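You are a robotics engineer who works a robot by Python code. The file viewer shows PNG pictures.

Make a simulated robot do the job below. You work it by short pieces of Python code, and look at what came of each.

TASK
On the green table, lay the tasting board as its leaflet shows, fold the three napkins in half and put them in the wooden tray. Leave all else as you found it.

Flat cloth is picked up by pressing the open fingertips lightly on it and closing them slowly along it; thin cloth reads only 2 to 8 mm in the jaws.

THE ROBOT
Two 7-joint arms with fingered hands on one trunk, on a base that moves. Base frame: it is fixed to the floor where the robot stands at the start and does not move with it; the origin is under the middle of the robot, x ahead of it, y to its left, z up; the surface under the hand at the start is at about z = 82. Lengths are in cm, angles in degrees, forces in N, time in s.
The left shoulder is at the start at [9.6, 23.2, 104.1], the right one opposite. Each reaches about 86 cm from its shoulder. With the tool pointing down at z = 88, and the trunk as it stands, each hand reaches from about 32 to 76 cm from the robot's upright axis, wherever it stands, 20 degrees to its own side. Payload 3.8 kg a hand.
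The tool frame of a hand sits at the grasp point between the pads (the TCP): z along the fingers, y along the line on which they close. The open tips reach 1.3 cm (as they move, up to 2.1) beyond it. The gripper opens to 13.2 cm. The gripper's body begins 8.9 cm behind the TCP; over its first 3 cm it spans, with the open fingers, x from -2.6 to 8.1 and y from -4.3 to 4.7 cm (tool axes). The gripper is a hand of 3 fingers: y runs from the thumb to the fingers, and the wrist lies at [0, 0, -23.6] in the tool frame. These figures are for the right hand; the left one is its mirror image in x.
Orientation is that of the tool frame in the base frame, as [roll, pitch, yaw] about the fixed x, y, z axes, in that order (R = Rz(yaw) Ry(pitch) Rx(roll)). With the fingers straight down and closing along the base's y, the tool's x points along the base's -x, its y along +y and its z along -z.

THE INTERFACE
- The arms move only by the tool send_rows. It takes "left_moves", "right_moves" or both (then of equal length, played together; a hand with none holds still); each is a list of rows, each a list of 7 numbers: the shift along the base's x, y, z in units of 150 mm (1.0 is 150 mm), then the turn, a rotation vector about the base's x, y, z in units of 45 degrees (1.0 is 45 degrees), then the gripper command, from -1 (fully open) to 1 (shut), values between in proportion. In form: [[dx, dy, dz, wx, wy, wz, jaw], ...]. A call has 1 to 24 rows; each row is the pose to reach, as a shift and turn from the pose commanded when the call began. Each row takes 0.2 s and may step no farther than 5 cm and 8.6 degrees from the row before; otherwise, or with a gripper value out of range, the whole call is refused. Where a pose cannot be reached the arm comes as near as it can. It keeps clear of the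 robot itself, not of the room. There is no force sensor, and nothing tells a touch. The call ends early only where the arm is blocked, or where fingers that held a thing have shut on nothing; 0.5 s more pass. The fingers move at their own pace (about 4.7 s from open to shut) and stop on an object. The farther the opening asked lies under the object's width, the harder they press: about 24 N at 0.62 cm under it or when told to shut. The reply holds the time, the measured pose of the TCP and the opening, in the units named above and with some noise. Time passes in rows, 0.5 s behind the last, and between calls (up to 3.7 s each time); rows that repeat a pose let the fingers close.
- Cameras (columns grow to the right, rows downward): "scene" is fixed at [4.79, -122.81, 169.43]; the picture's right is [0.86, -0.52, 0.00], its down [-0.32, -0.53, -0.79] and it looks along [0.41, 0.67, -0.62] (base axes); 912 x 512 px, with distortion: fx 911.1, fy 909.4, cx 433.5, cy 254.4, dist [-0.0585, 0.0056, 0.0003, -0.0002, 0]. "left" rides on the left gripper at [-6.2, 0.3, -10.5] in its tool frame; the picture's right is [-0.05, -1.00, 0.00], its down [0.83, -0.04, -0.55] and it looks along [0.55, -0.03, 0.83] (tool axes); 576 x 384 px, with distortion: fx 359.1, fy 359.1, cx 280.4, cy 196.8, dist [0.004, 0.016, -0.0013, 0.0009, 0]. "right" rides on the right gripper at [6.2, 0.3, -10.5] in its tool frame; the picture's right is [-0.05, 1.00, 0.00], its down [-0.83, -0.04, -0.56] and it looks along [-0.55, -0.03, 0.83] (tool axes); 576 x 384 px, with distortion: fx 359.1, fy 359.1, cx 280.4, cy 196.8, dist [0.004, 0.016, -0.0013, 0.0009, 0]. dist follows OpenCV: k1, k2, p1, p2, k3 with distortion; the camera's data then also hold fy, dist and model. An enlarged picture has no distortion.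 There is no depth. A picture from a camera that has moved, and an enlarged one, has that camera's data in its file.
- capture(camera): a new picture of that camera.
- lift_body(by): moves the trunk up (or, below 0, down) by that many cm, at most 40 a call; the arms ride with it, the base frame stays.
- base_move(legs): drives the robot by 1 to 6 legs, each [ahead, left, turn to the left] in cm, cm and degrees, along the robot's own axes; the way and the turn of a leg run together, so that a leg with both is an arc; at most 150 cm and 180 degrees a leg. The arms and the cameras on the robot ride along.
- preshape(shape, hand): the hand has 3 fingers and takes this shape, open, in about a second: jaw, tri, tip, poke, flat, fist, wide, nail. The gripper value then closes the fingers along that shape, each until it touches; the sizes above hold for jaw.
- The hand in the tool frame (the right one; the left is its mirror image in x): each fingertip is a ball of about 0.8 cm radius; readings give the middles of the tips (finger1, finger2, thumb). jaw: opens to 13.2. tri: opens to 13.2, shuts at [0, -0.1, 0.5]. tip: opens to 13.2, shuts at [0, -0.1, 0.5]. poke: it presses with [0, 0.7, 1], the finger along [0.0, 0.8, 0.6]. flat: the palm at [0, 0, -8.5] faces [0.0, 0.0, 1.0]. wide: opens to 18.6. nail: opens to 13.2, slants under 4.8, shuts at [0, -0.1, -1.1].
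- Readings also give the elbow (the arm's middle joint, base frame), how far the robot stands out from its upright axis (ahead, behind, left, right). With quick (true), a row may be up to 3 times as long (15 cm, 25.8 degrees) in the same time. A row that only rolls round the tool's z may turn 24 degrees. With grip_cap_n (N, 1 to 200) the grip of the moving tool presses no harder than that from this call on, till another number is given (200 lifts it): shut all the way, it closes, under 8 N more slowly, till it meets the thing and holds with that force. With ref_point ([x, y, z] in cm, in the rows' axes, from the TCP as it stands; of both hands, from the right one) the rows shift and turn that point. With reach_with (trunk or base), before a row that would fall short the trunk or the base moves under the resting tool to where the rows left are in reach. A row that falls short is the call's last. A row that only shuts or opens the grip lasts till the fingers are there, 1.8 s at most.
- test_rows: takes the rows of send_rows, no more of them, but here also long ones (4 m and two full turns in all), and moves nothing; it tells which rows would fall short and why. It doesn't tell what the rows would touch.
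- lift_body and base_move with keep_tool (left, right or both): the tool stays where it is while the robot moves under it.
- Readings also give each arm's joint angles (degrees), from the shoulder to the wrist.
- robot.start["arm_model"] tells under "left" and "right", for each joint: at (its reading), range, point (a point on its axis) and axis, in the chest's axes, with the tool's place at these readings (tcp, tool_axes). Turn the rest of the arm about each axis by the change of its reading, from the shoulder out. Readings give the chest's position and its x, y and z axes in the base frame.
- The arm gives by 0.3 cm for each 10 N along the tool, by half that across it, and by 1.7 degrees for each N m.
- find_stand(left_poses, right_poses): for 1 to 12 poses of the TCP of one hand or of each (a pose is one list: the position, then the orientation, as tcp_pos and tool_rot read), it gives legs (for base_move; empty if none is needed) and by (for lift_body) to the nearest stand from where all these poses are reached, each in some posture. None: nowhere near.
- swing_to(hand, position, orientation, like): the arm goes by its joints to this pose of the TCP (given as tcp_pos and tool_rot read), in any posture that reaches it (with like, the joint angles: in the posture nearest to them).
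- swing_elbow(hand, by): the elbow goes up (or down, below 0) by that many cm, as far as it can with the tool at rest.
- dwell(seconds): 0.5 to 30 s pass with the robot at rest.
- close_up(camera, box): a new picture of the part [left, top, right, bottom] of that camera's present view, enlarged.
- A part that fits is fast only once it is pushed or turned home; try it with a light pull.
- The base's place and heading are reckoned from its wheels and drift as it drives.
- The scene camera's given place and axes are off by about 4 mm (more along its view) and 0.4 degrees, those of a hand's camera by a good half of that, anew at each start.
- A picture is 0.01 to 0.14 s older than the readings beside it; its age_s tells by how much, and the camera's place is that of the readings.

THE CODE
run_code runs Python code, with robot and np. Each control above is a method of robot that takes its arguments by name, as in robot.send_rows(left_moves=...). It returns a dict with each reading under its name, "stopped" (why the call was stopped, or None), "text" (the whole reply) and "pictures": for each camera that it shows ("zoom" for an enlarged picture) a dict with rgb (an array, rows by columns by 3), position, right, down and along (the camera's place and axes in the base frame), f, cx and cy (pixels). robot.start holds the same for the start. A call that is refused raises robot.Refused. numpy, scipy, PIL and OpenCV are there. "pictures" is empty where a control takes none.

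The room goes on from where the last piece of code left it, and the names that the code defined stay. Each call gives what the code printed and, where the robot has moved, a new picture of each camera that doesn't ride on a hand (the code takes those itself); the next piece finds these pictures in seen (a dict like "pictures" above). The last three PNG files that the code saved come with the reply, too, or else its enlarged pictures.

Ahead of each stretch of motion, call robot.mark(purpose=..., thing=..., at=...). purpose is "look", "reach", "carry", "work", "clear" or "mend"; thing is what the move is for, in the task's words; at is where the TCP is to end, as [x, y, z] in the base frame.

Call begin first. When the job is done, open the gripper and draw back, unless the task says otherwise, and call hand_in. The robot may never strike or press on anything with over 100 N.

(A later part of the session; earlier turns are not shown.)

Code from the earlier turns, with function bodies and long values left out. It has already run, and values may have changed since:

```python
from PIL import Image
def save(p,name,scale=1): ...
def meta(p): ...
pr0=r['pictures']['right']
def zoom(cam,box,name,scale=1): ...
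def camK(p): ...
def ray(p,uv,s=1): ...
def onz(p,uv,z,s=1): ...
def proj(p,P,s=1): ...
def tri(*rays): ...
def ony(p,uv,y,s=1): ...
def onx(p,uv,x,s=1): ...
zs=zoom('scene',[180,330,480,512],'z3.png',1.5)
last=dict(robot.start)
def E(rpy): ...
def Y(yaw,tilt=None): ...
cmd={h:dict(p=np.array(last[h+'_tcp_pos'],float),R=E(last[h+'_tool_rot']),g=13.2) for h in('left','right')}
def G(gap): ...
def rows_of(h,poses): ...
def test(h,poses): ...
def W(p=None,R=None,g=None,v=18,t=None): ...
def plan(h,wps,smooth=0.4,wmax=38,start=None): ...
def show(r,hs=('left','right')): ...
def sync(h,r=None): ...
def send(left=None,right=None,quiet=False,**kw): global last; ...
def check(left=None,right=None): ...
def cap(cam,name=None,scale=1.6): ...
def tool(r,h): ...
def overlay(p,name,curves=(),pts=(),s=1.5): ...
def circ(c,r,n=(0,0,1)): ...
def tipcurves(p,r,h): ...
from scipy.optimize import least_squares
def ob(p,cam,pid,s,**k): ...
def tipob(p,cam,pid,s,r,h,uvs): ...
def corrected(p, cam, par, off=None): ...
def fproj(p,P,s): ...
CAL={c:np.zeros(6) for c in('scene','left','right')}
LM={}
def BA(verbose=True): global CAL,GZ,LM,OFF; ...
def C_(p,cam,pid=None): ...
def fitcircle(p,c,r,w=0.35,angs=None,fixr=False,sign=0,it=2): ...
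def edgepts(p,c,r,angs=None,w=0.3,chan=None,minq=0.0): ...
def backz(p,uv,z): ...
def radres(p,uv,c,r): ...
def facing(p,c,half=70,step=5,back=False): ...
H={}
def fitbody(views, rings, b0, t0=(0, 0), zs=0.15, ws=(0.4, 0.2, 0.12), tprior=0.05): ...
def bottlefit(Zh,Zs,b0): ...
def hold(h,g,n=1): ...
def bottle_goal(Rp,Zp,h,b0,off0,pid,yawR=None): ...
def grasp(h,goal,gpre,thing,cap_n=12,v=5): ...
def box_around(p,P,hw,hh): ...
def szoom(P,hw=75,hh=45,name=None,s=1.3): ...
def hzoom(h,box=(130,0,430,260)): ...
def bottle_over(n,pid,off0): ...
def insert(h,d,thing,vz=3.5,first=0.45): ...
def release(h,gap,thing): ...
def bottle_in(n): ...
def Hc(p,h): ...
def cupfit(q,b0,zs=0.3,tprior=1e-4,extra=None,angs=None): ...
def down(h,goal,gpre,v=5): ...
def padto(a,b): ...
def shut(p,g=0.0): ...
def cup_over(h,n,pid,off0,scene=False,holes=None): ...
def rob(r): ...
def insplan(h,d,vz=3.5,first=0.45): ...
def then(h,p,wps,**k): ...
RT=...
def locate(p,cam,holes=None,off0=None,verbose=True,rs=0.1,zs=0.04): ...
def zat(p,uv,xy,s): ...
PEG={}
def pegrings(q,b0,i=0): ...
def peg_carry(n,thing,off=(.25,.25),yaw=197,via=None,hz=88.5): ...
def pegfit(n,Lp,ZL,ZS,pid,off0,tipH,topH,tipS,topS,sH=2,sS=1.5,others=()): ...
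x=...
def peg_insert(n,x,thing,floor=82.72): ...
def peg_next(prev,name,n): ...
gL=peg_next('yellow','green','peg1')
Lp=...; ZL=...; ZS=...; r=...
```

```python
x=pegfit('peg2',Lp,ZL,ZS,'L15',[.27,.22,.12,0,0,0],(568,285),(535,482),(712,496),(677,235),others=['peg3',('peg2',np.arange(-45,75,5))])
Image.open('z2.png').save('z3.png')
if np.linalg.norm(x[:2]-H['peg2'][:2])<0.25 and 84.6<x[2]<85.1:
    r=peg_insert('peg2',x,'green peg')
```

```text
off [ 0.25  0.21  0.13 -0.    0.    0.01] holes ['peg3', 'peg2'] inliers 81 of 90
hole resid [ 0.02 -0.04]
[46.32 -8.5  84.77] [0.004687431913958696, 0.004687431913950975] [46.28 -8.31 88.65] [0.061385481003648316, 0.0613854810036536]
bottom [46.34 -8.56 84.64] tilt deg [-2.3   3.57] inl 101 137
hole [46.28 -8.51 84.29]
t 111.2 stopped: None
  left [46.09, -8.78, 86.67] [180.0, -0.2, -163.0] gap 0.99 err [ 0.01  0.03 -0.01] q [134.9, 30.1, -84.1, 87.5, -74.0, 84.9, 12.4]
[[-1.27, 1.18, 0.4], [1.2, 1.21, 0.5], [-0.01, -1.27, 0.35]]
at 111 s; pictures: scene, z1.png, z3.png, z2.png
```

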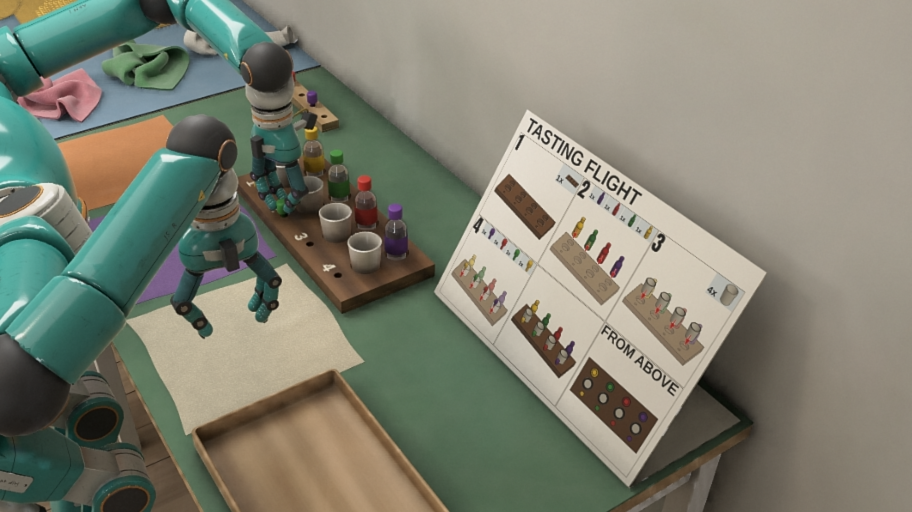

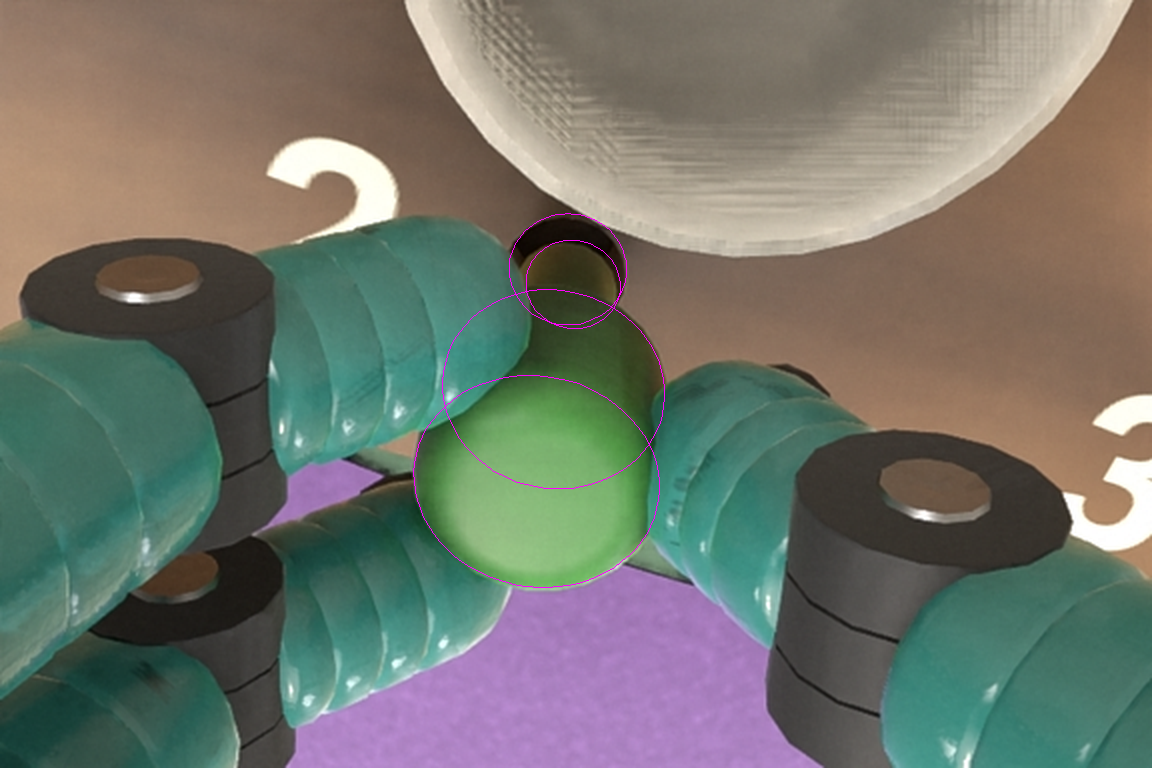

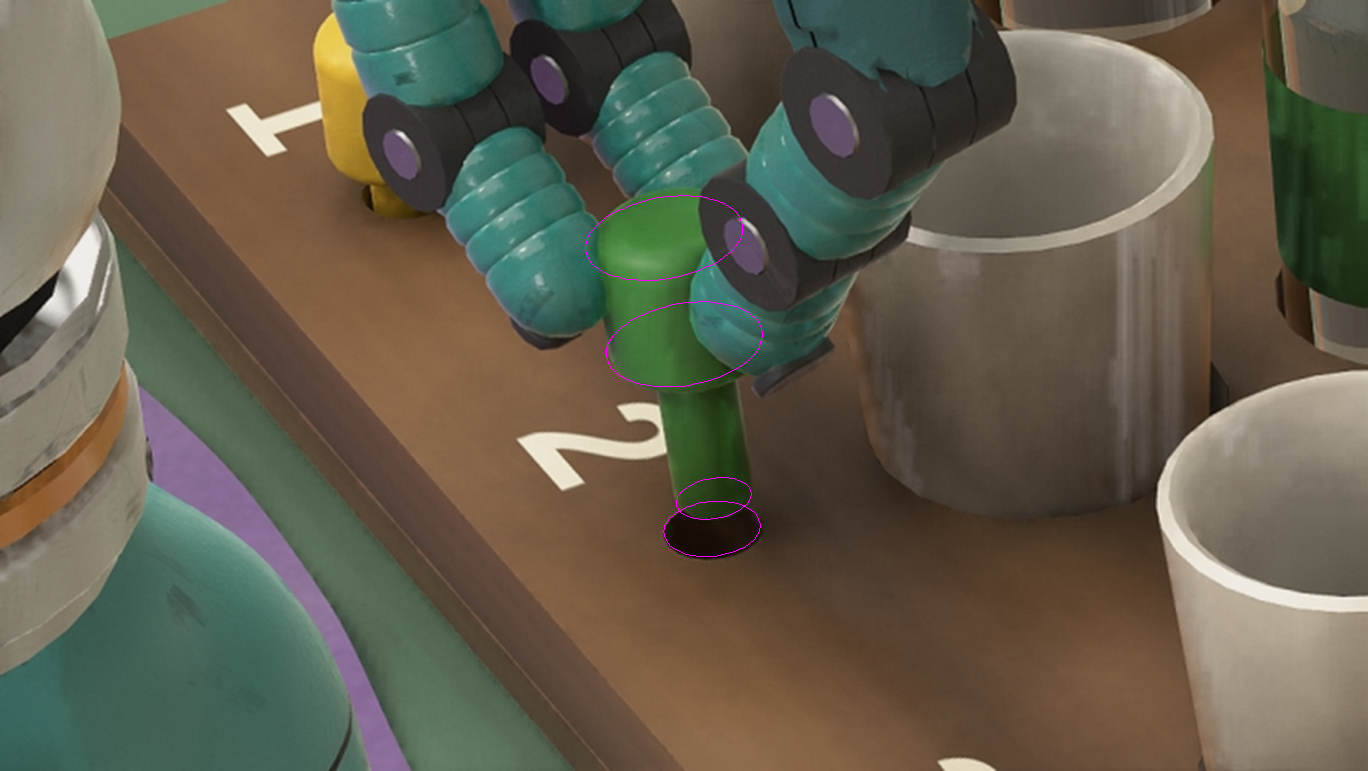

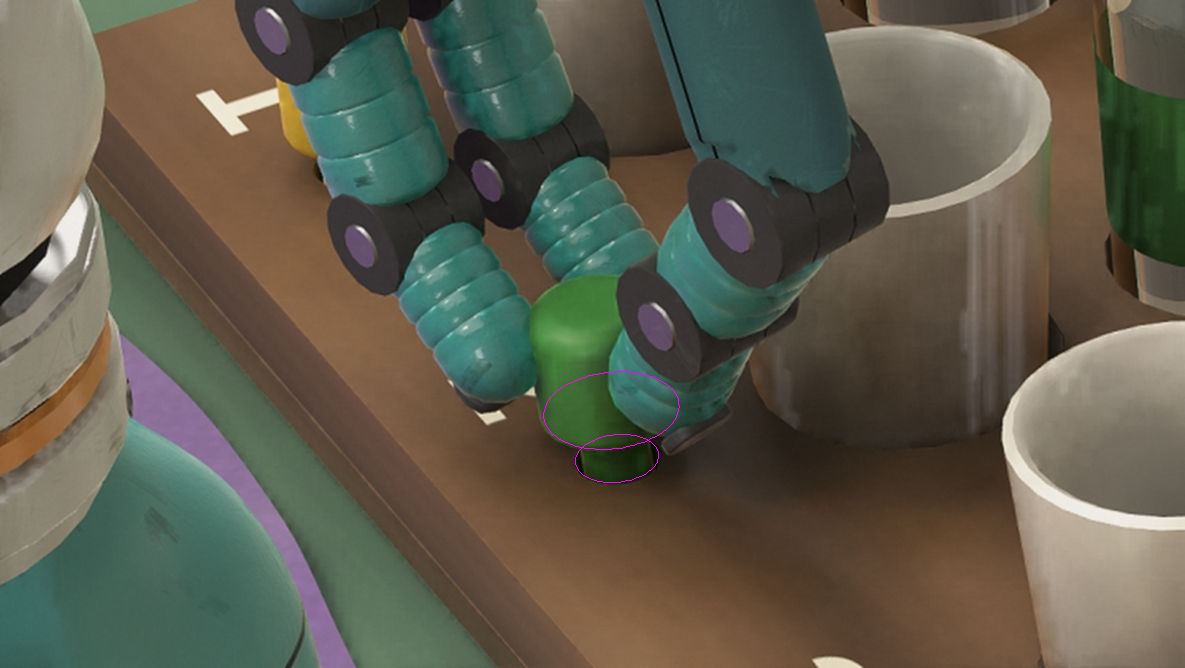

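```python
gL=peg_next('green','red','peg2')
Image.open('z2.png').save('z3.png')
if np.linalg.norm(gL[:2]-cmd['left']['p'][:2])<0.35:
    r=grasp('left',np.r_[gL[:2],86.03],2.8,'red peg',cap_n=10)
    if not r['stopped'] and 0.8<r['left_finger_gap']<1.8:
        r=peg_carry('peg3','red peg',off=(.24,.08),hz=88.65)
        Lp=cap('left');ZL=hzoom('left',(190,60,370,240));save(ZL,'z1.png',2)
        ZS=szoom(H['peg3']+[0,0,2],45,30,name='z2.png',s=1.5)
```

```text
t 116.3 stopped: None
  left [66.04, 32.82, 88.51] [-179.8, 0.1, -125.2] gap 3.3 err [0.02 0.07 0.01] q [124.3, 63.9, -86.6, 55.7, -77.1, 92.5, -16.3]
bottom [65.86 32.75 82.25] tilt deg [ 0. -0.] inl 67 69
[65.99 32.62 85.94] [66.02 32.75 88.5 ]
t 118.9 stopped: None
  left [65.95, 32.64, 86.06] [-179.8, 0.1, -125.2] gap 0.99 err [-0.04  0.02  0.03] q [121.9, 64.2, -86.6, 57.7, -77.4, 89.8, -15.2]
[[-1.11, 1.26, 0.51], [1.22, 1.34, 0.5], [-0.03, -1.25, 0.32]]
t 123.8 stopped: None
  left [46.44, -17.82, 88.69] [179.8, 0.0, -162.9] gap 0.96 err [ 0.05 -0.02  0.04] q [139.2, 13.0, -82.9, 63.8, -72.0, 88.8, 7.1]
at 124 s; pictures: scene, z3.png, z1.png, z2.png
```

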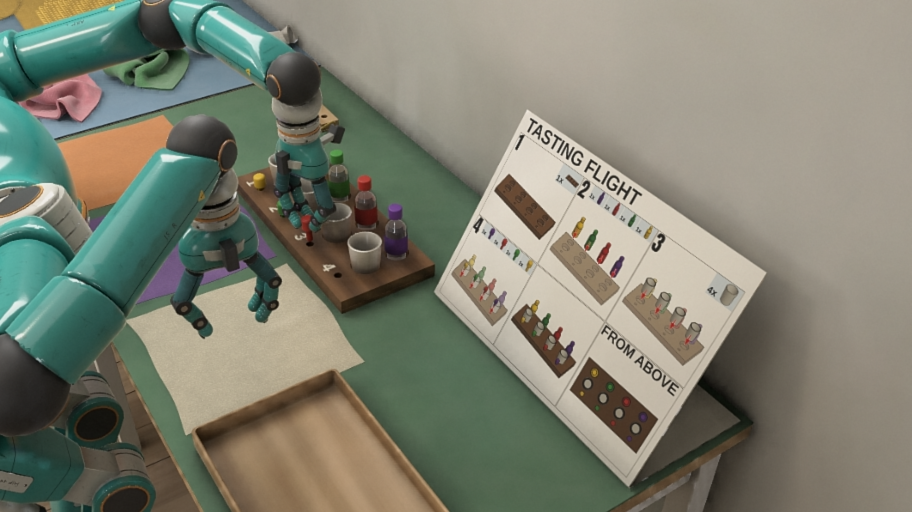

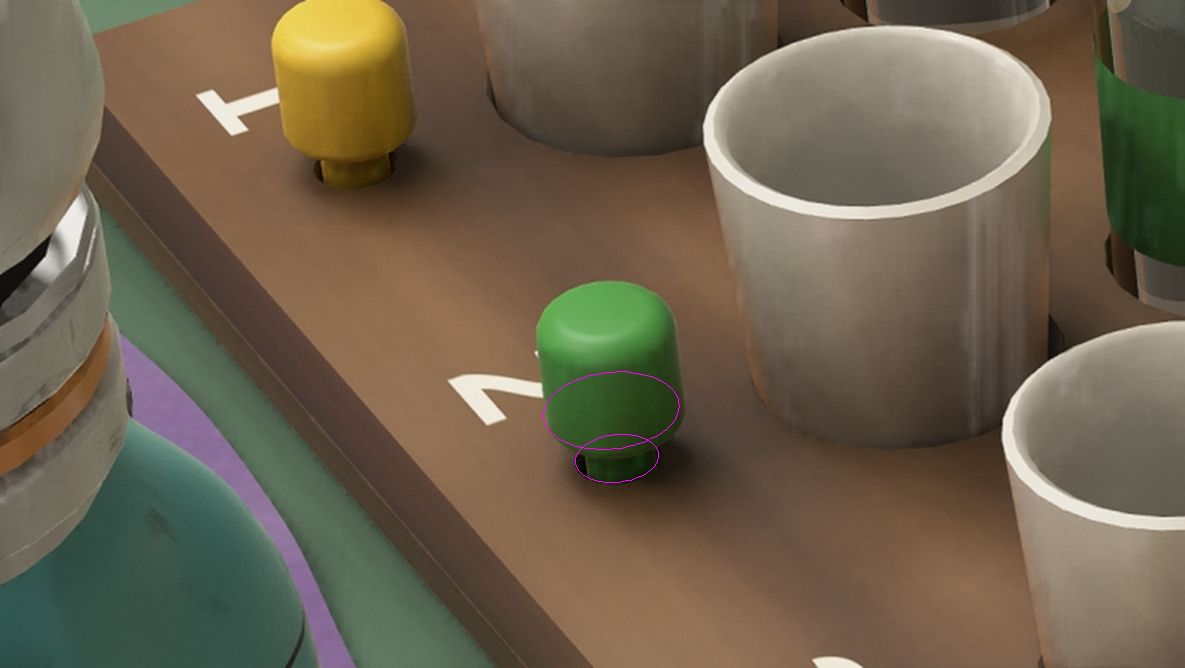

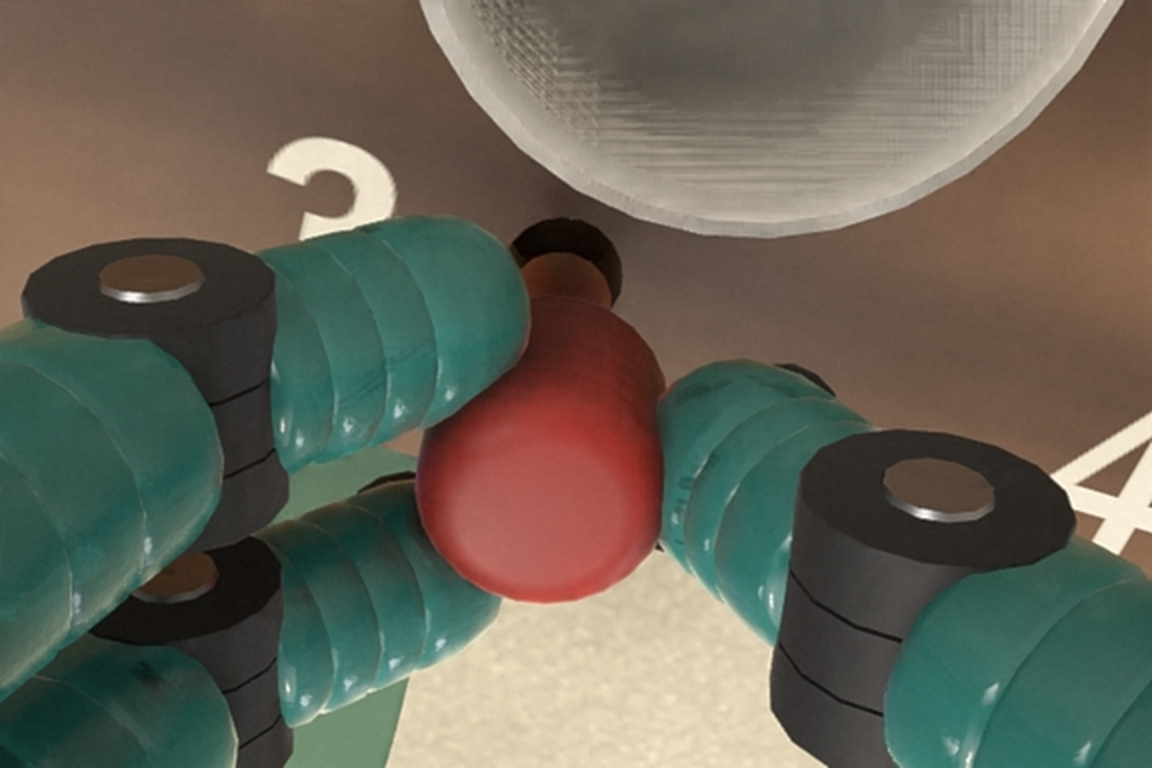

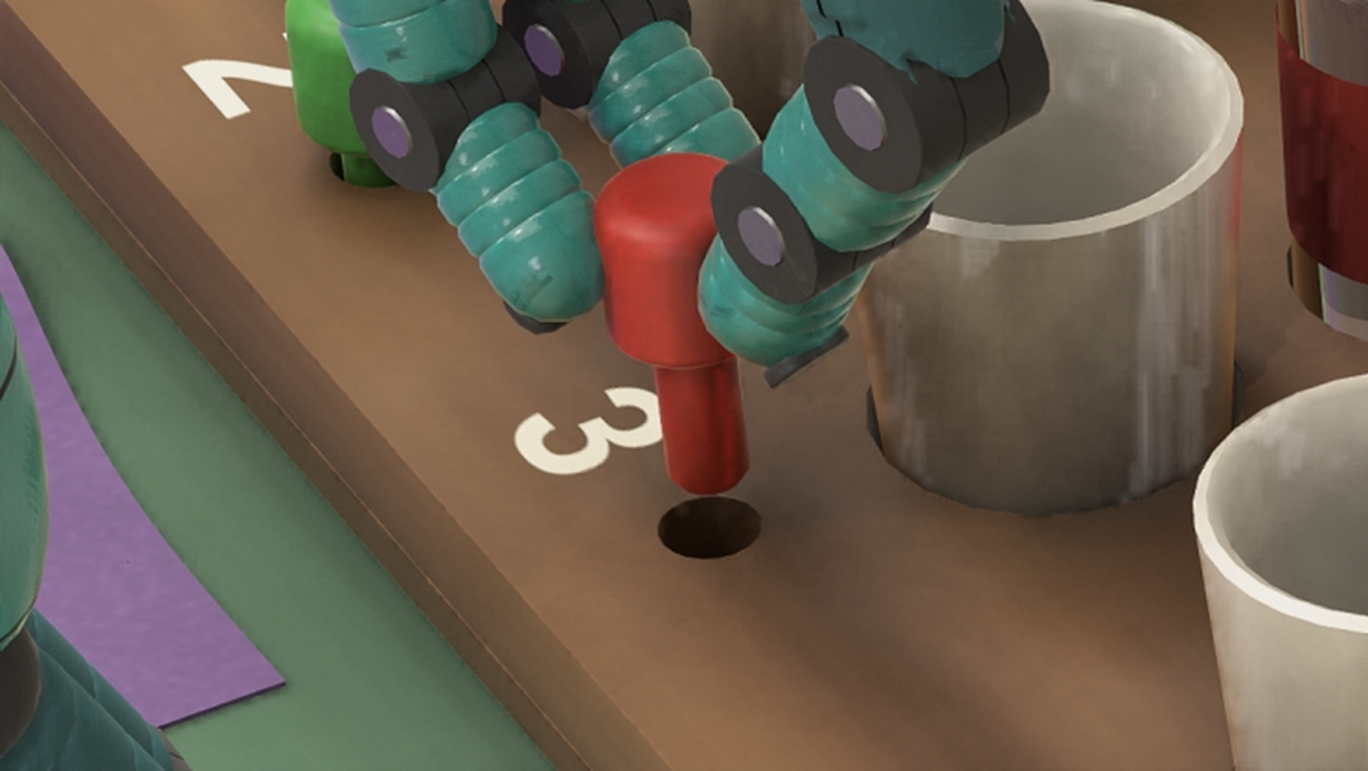

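```python
x=pegfit('peg3',Lp,ZL,ZS,'L16',[.27,.2,.12,0,0,0],(564,295),(538,492),(708,468),(675,203),others=['peg4',('peg3',np.arange(-45,75,5))])
Image.open('z2.png').save('z3.png')
if np.linalg.norm(x[:2]-H['peg3'][:2])<0.25 and 84.6<x[2]<85.2:
    r=peg_insert('peg3',x,'red peg')
print(test('left',[((45.3,-12,92.5),Y(197),3),((46.0,-22,91.3),Y(197),3),((46.6,-26.0,89.6),Y(197),3),((46.7,-26.85,88.6),Y(197),3),((46.7,-26.85,86.6),Y(197),3)]))
```

```text
off [ 0.28  0.15  0.14 -0.02  0.   -0.03] holes ['peg4', 'peg3'] inliers 88 of 90
hole resid [-0.01 -0.02]
[ 46.68 -17.55  85.1 ] [0.012278602700649845, 0.012278602700656657] [ 46.64 -17.4   88.95] [0.002620425518675167, 0.0026204255186489506]
bottom [ 46.67 -17.54  84.96] tilt deg [-1.43  1.38] inl 113 137
hole [ 46.59 -17.56  84.29]
t 125.9 stopped: None
  left [46.35, -17.81, 86.4] [179.8, 0.0, -162.9] gap 0.96 err [ 0.02  0.03 -0.01] q [137.3, 12.8, -84.0, 65.3, -73.4, 86.7, 8.1]
[[-1.11, 1.26, 0.51], [1.22, 1.34, 0.5], [-0.03, -1.25, 0.32]]
left hand would fall short: row 4, 5 (row 4: the arm is stretched; short by 0.8 cm and 0.0 degrees; no clear posture reaches the last pose from here; it does with the base 10.0 cm ahead and 0.0 to the left; it does with the tool turned by [-14.0, -4.0, 0.0] degrees about the base axes; with reach_with the robot looks for a place from which the rows are in reach)
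left fingertips at the last pose, as now bent (base frame): [[47.5, -25.3, 86.1], [45.2, -25.9, 86.1], [47.1, -28.1, 86.2]]
at 126 s; pictures: scene, z1.png, z3.png, z2.png
```

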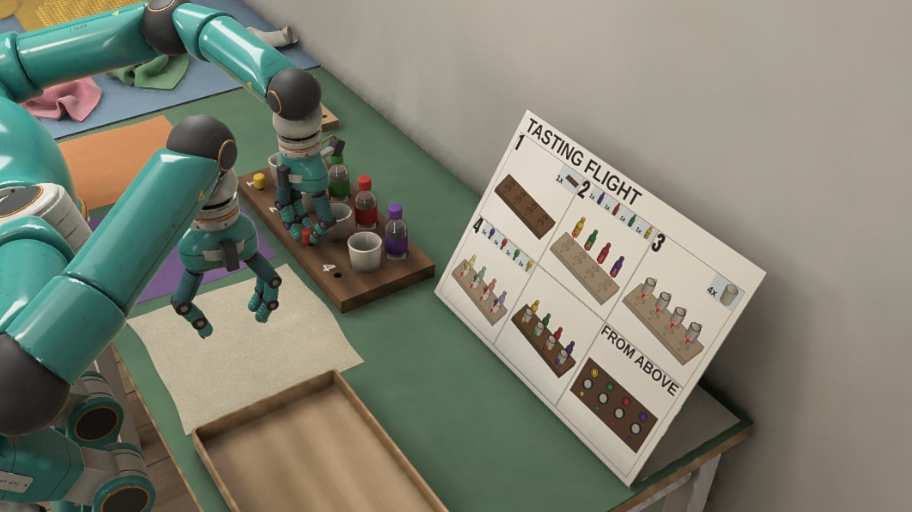

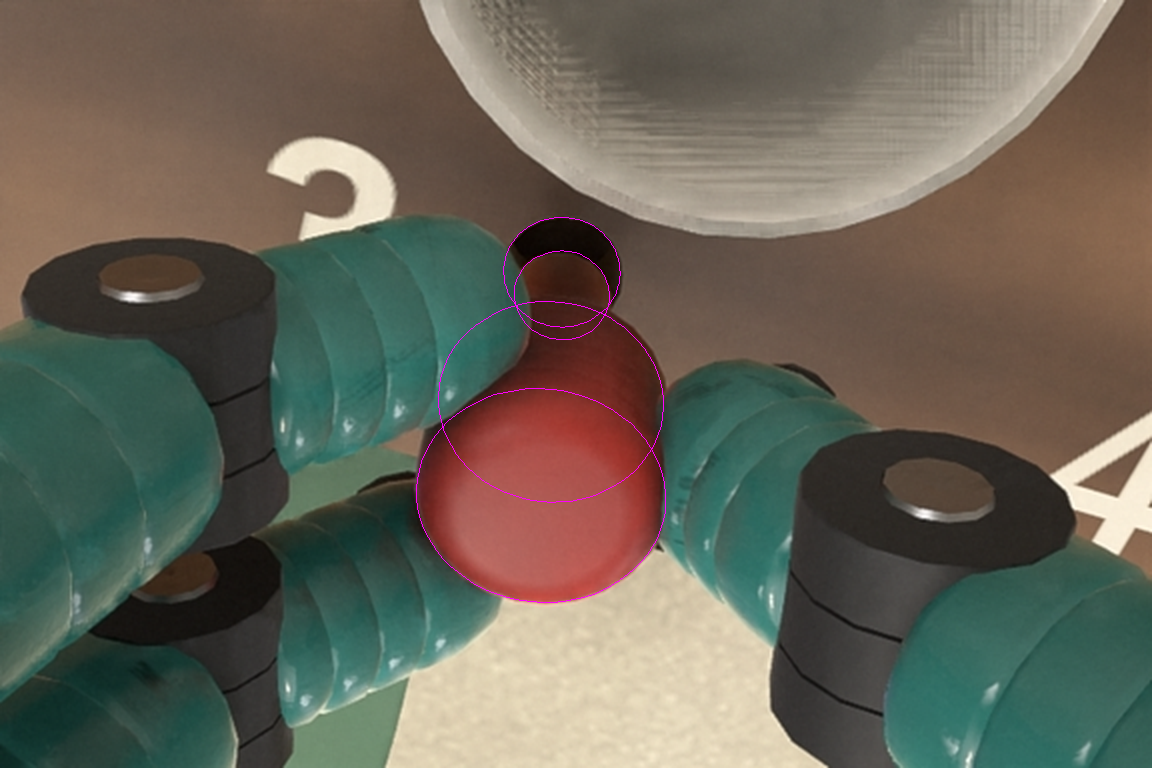

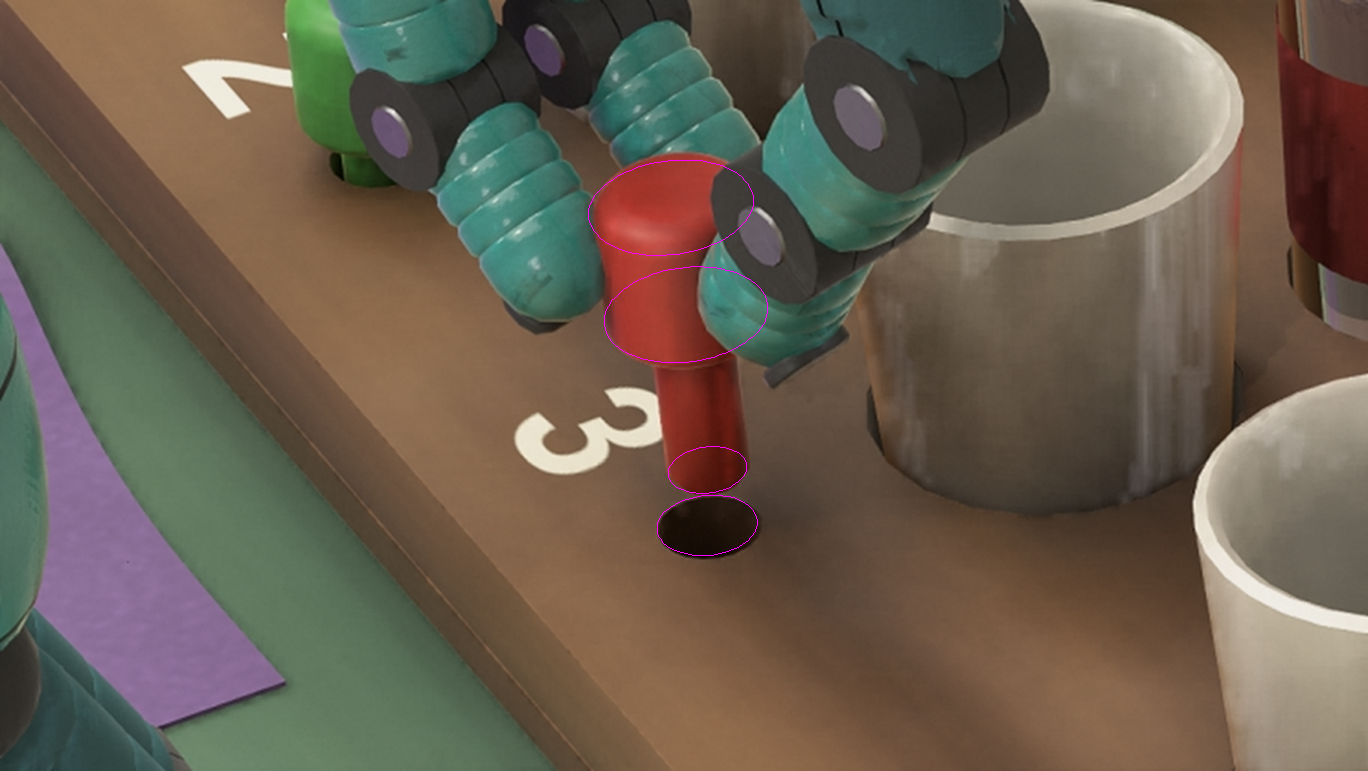

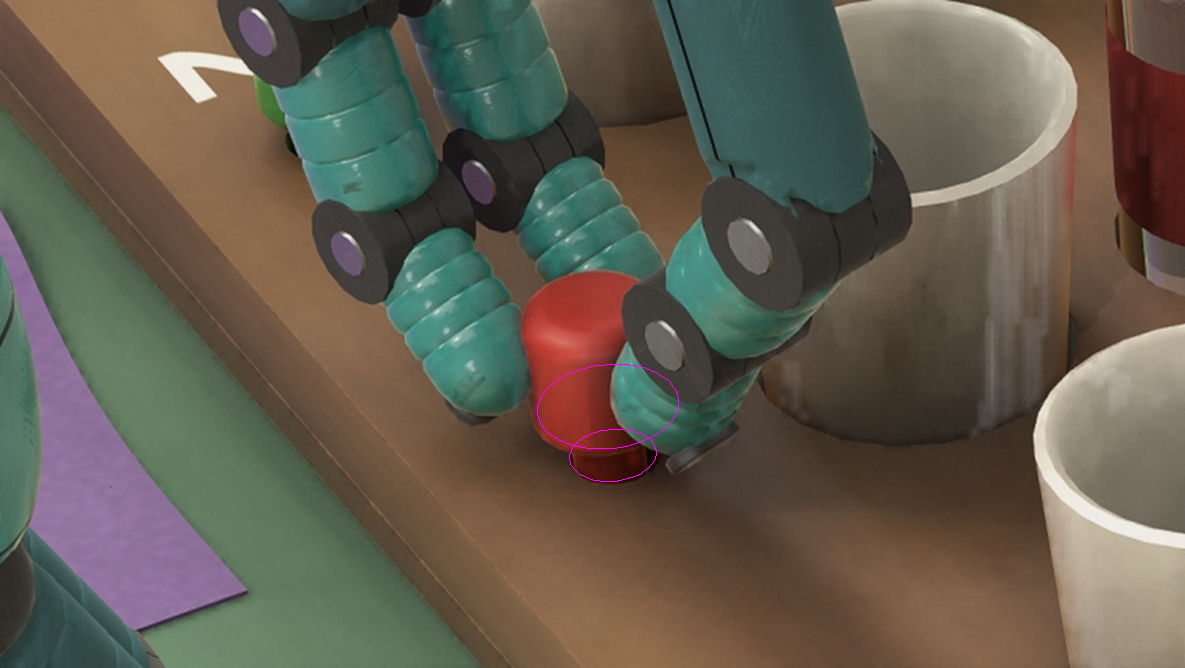

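```python
gL=peg_next('red','purple','peg3')
RTc=corrected(RT,'right',CAL['right'],np.array([-.1,-.25,-.25,-.1,0,0]))
zsc=C_(zs,'scene')
print('wall foot',onz(RTc,(200,495),0,1.6))
print('white FR',onz(RTc,(239,175),82.1,1.6),onz(zsc,(79,444),82.1,1.5),'BR',onz(RTc,(846,143),82.1,1.6),onz(zsc,(832,133),82.1,1.5))
print('tray rim near-left',tri(ray(RTc,(249,247),1.6),ray(zsc,(112,420),1.5)))
p0=C_(pr0,'right','R0')
print('tray rim far-left',tri(ray(p0,(112,146),1.6),ray(zsc,(712,165),1.5)))
for z_ in(82.6,85.5,86): print(z_,onz(RTc,(372,603),z_,1.6),onz(RTc,(634,600),z_,1.6),onz(zsc,(708,228),z_,1.5),onz(zsc,(703,170),z_,1.5),onz(zsc,(121,428),z_,1.5),onz(zsc,(1165,765),z_,1.5),onz(zsc,(305,765),z_,1.5))
zz=robot.close_up(camera='scene',box=[0,280,300,512])['pictures']['zoom'];save(zz,'z3.png',1.2)
```

```text
t 130.9 stopped: None
  left [66.15, 22.75, 88.52] [-179.8, 0.0, -125.2] gap 3.33 err [0.06 0.04 0.02] q [126.3, 55.5, -85.7, 58.7, -76.9, 92.2, -4.5]
bottom [65.91 22.81 82.26] tilt deg [ 0. -0.] inl 67 69
[66.02 22.69 85.95] [66.09 22.71 88.5 ]
wall foot [ -48.78 -163.05    0.  ]
white FR [ 17.79 -42.53  82.1 ] [ 17.59 -42.68  82.1 ] BR [ 43.14 -42.38  82.1 ] [ 42.81 -42.61  82.1 ]
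tray rim near-left (array([ 18.39, -44.66,  84.66]), [0.05472098441897965, 0.05472098441898721])
tray rim far-left (array([ 37.75, -44.44,  84.83]), [0.0207140956460229, 0.020714095646022182])
82.6 [ 19.62 -75.04  82.6 ] [ 38.77 -75.46  82.6 ] [ 37.31 -44.79  82.6 ] [ 38.3  -42.43  82.6 ] [ 18.79 -43.18  82.6 ] [ 39.06 -69.19  82.6 ] [ 19.03 -57.17  82.6 ]
85.5 [ 20.56 -69.95  85.5 ] [ 37.33 -70.31  85.5 ] [ 36.22 -47.38  85.5 ] [ 37.18 -45.1   85.5 ] [ 18.32 -45.82  85.5 ] [ 37.92 -70.97  85.5 ] [ 18.55 -59.35  85.5 ]
86 [ 20.73 -69.07  86.  ] [ 37.08 -69.42  86.  ] [ 36.04 -47.83  86.  ] [ 36.99 -45.56  86.  ] [ 18.24 -46.28  86.  ] [ 37.73 -71.28  86.  ] [ 18.47 -59.73  86.  ]
at 131 s; pictures: scene, z1.png, z2.png, z3.png
```

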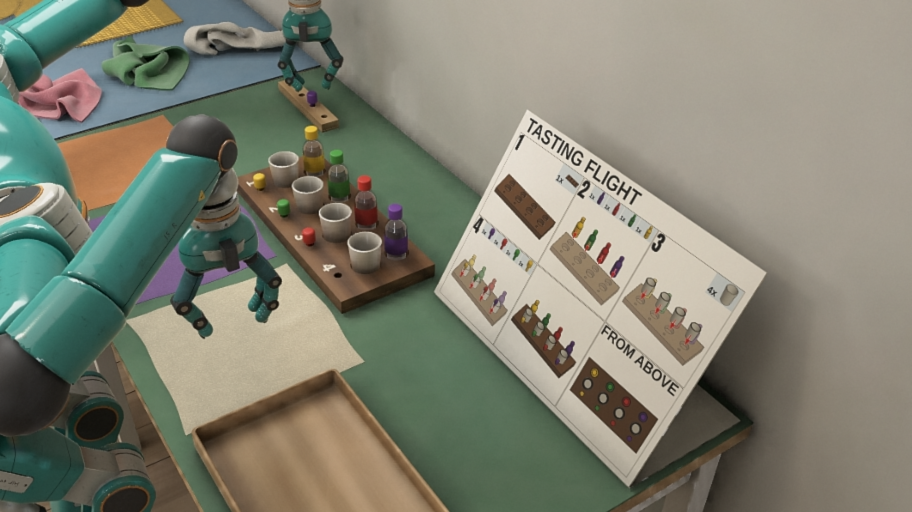

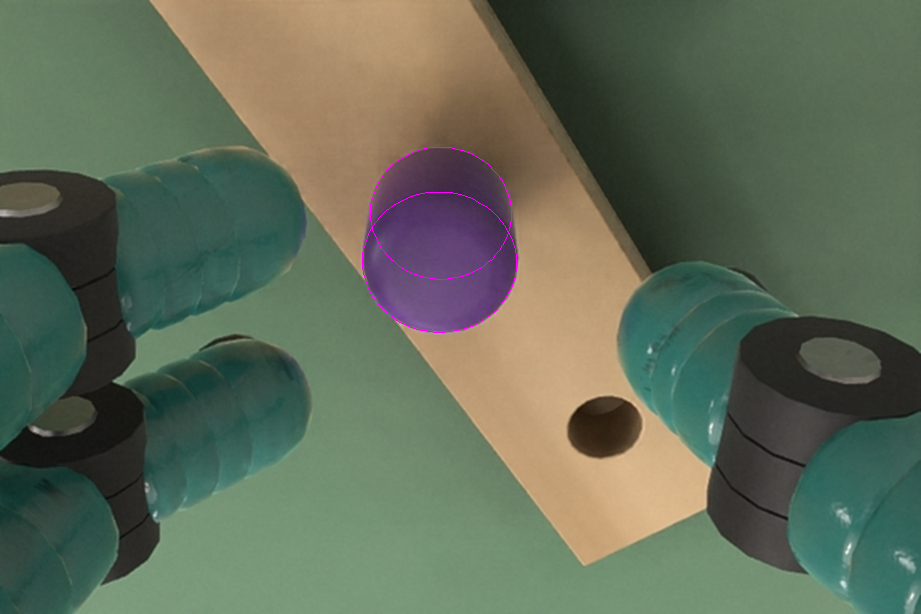

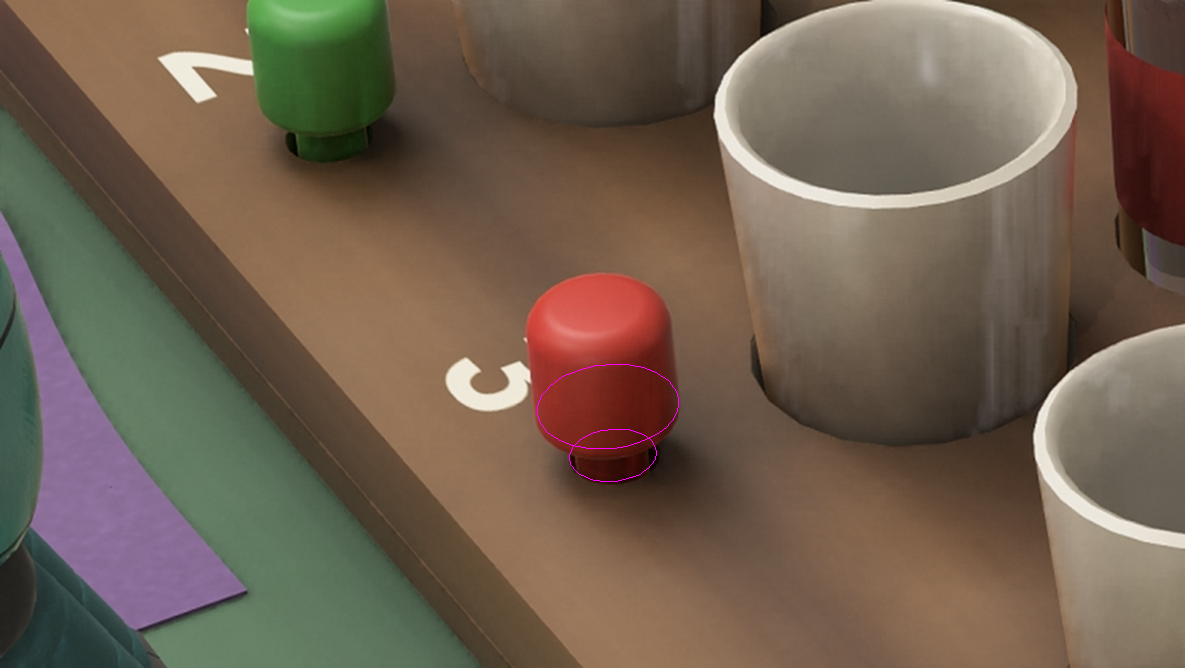

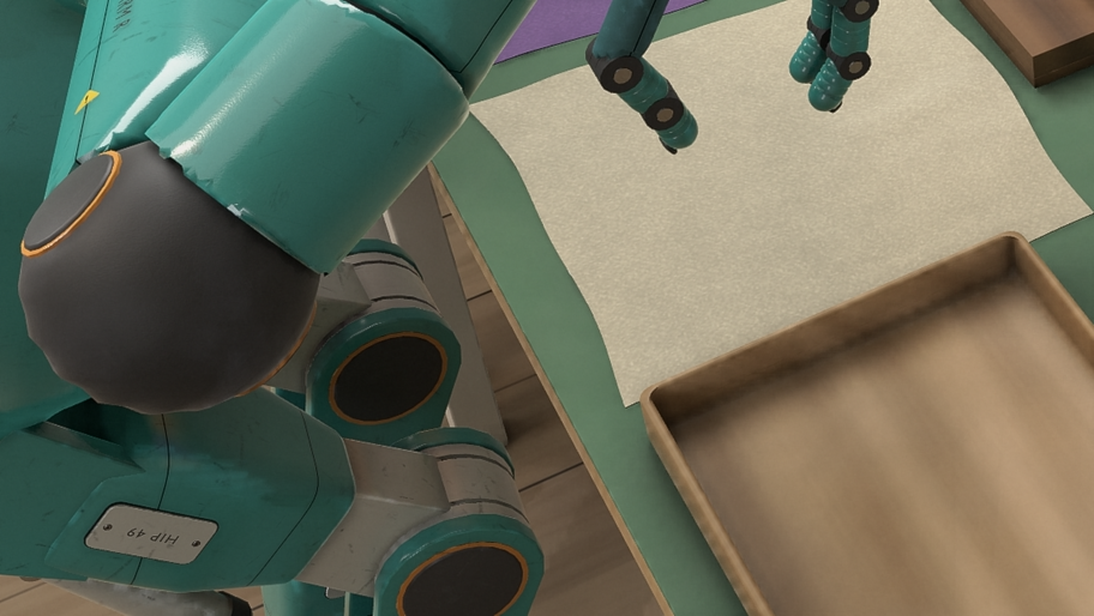

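```python
def base(legs,**k):
    global last
    r=robot.base_move(legs=legs,**k);last=r
    for h in cmd: sync(h)
    print(r['text']);return r
r=grasp('left',np.r_[gL[:2],86.03],2.8,'purple peg',cap_n=10)
if not r['stopped'] and 0.8<r['left_finger_gap']<1.8:
    c=cmd['left']['p']
    pl=plan('left',[W(c+[0,0,2.6],v=5),W((66.2,18.2,98.2),197,v=14)])
    if check(pl):
        robot.mark(purpose='carry',thing='purple peg',at=[46.7,-26.85,86.6])
        r=send(pl)
        r=base([[-20,-45,0]])
        Lp=cap('left','l.png');Rp=cap('right','r.png')
```

```text
t 133.8 stopped: None
  left [66.01, 22.72, 86.05] [-179.8, 0.0, -125.2] gap 1.16 err [-0.01  0.03  0.02] q [125.1, 56.0, -88.3, 60.7, -76.0, 88.7, -3.8]
[[-1.21, 1.17, 0.47], [1.19, 1.25, 0.44], [-0.03, -1.42, 0.32]]
t 136.2 stopped: None
  left [66.19, 18.21, 98.22] [-179.9, 0.0, -163.1] gap 1.12 err [-0.01  0.01  0.02] q [135.8, 47.0, -83.7, 45.6, -76.0, 103.0, -43.9]
time: 140.8
left_tcp_pos: [46.58, -27.75, 98.16]
left_tool_rot: [-179.9, 0.0, -162.7]
left_finger_gap: 1.16
left_shape: jaw
left_fingertips: [[-1.21, 1.17, 0.47], [1.19, 1.25, 0.44], [-0.03, -1.42, 0.32]]
left_joint angles: [135.8, 47.0, -83.7, 45.6, -76.0, 103.0, -43.7]
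left_elbow: [19.9, -16.3, 114.4]
right_tcp_pos: [7.67, -86.07, 95.95]
right_tool_rot: [179.9, 0.0, 90.5]
right_finger_gap: 5.02
right_shape: jaw
right_fingertips: [[1.25, 3.32, 0.52], [-1.21, 3.29, 0.53], [-0.01, -3.38, 0.43]]
right_joint angles: [134.0, 134.0, -73.8, 136.2, 120.5, -106.2, 35.4]
right_elbow: [-16.71, -100.5, 109.8]
trunk travel left (down, up): [-32.7, 15.4]
robot x, y, heading: [-19.58, -46.59, 0.4]
stands out: [75.0, 28.0, 37.0, 62.0]
chest position: [-14.46, -46.21, 102.73]
chest axes: [[0.8591, 0.004, -0.5118], [-0.0049, 1.0, -0.0004], [0.5118, 0.0029, 0.8591]]
at 141 s; pictures: scene, l.png, r.png
```

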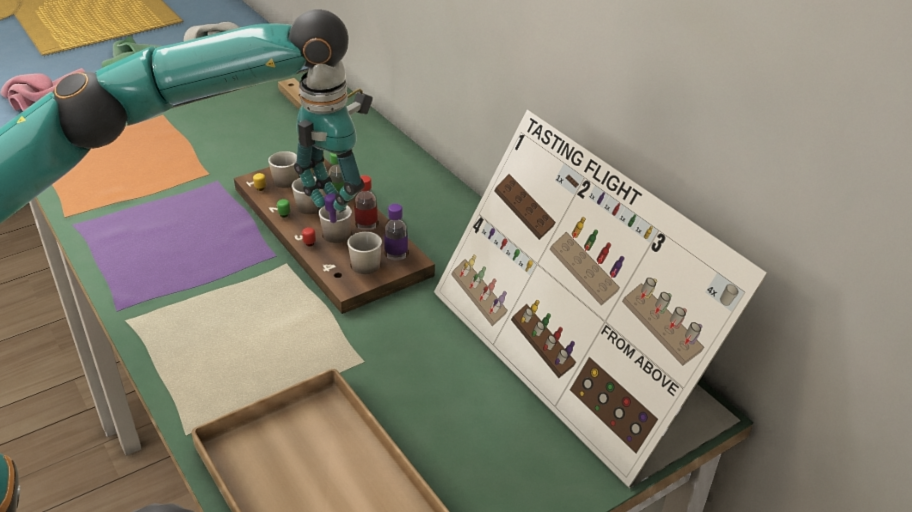

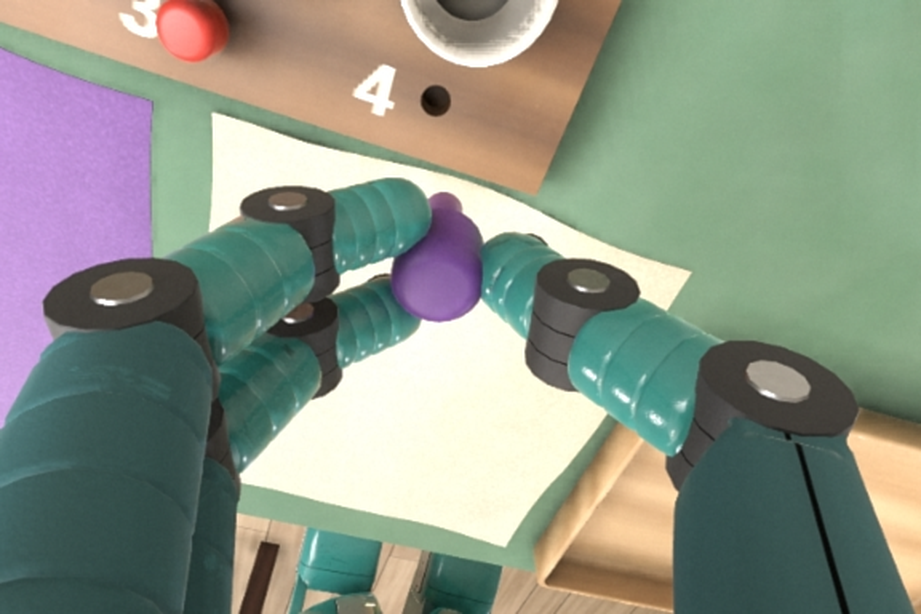

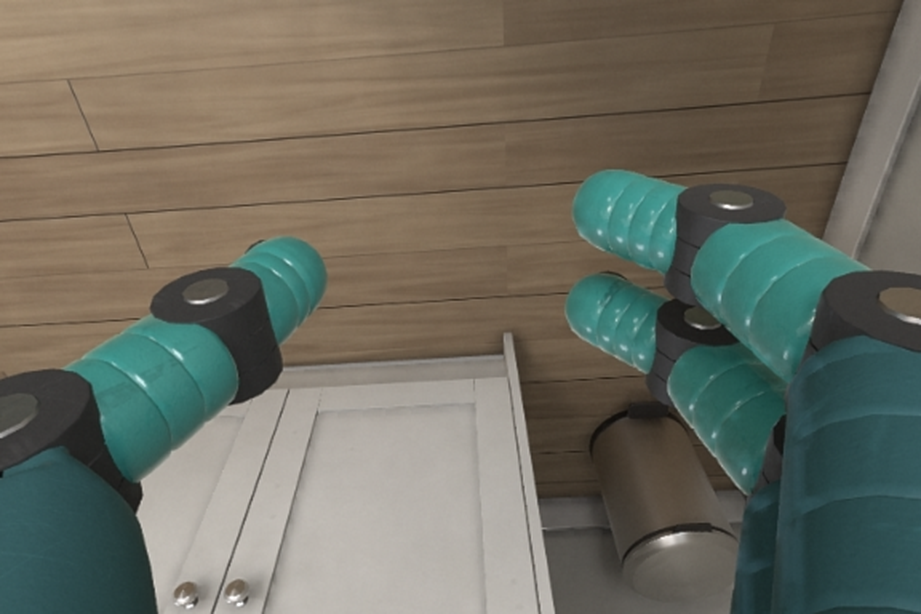

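```python
LM['wFR']=np.array([17.65,-42.62,82.1])
def pnp(p,cam,obs,s,off0=None,rs=(.15,.15,1.),ps=(3,3,.2)):
    o0=np.zeros(6) if off0 is None else np.array(off0,float)
    def f(o):
        q=corrected(p,cam,CAL[cam],o)
        return np.concatenate([(fproj(q,np.array(P,float),s)-uv)/1.5 for P,uv in obs]+[(o[:3]-o0[:3])/ps,(o[3:]-o0[3:])/rs])
    r=least_squares(f,o0,loss='soft_l1');print('off',r.x,'res',r.fun[:-6]*1.5);return r.x
o=pnp(Lp,'left',[(H['peg4'],(436,101)),(LM['cFR'],(538,193)),(LM['wBL'],(212,112)),(LM['wBR'],(691,272)),(LM['pBR'],(152,100)),(LM['wFR'],(504,547))],1.6,[0,0,.1,0,0,0])
oL=o.copy()
```

```text
off [ 0.19  0.62  0.18 -0.04 -0.05  0.18] res [-0.71 -0.5  -0.65  2.    0.25 -1.72  0.97  1.27 -0.09  0.31  0.93 -1.25]
at 141 s; pictures: none, as the robot has not moved
```

```python
pl=plan('left',[W((46.6,-27.27,92),v=10),W((46.73,-27.27,90),v=7),W((46.73,-27.27,88.6),v=4)])
pr=plan('right',[W((22,-56,94),v=20),W((29.9,-39.75,89),91,4.4,v=16)])
if check(pl,pr):
    robot.mark(purpose='carry',thing='purple peg',at=[46.73,-27.27,86.5])
    r=send(pl,pr)
    Lp=cap('left');ZL=hzoom('left',(190,60,370,240));save(ZL,'z1.png',2)
    ZS=szoom(H['peg4']+[0,0,2],45,30,name='z2.png',s=1.5)
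    Rp=cap('right','r.png')
```

```text
t 144.7 stopped: None
  left [46.69, -27.31, 88.67] [-179.9, 0.1, -162.7] gap 1.16 err [-0.04 -0.04  0.07] q [126.7, 50.6, -84.2, 56.7, -77.8, 93.1, -39.1]
  right [29.89, -39.81, 88.96] [180.0, 0.0, 90.8] gap 4.36 err [-0.01 -0.06 -0.04] q [133.4, 33.1, -80.4, 83.3, 104.9, -89.9, 78.7]
at 145 s; pictures: scene, z1.png, z2.png, r.png
```

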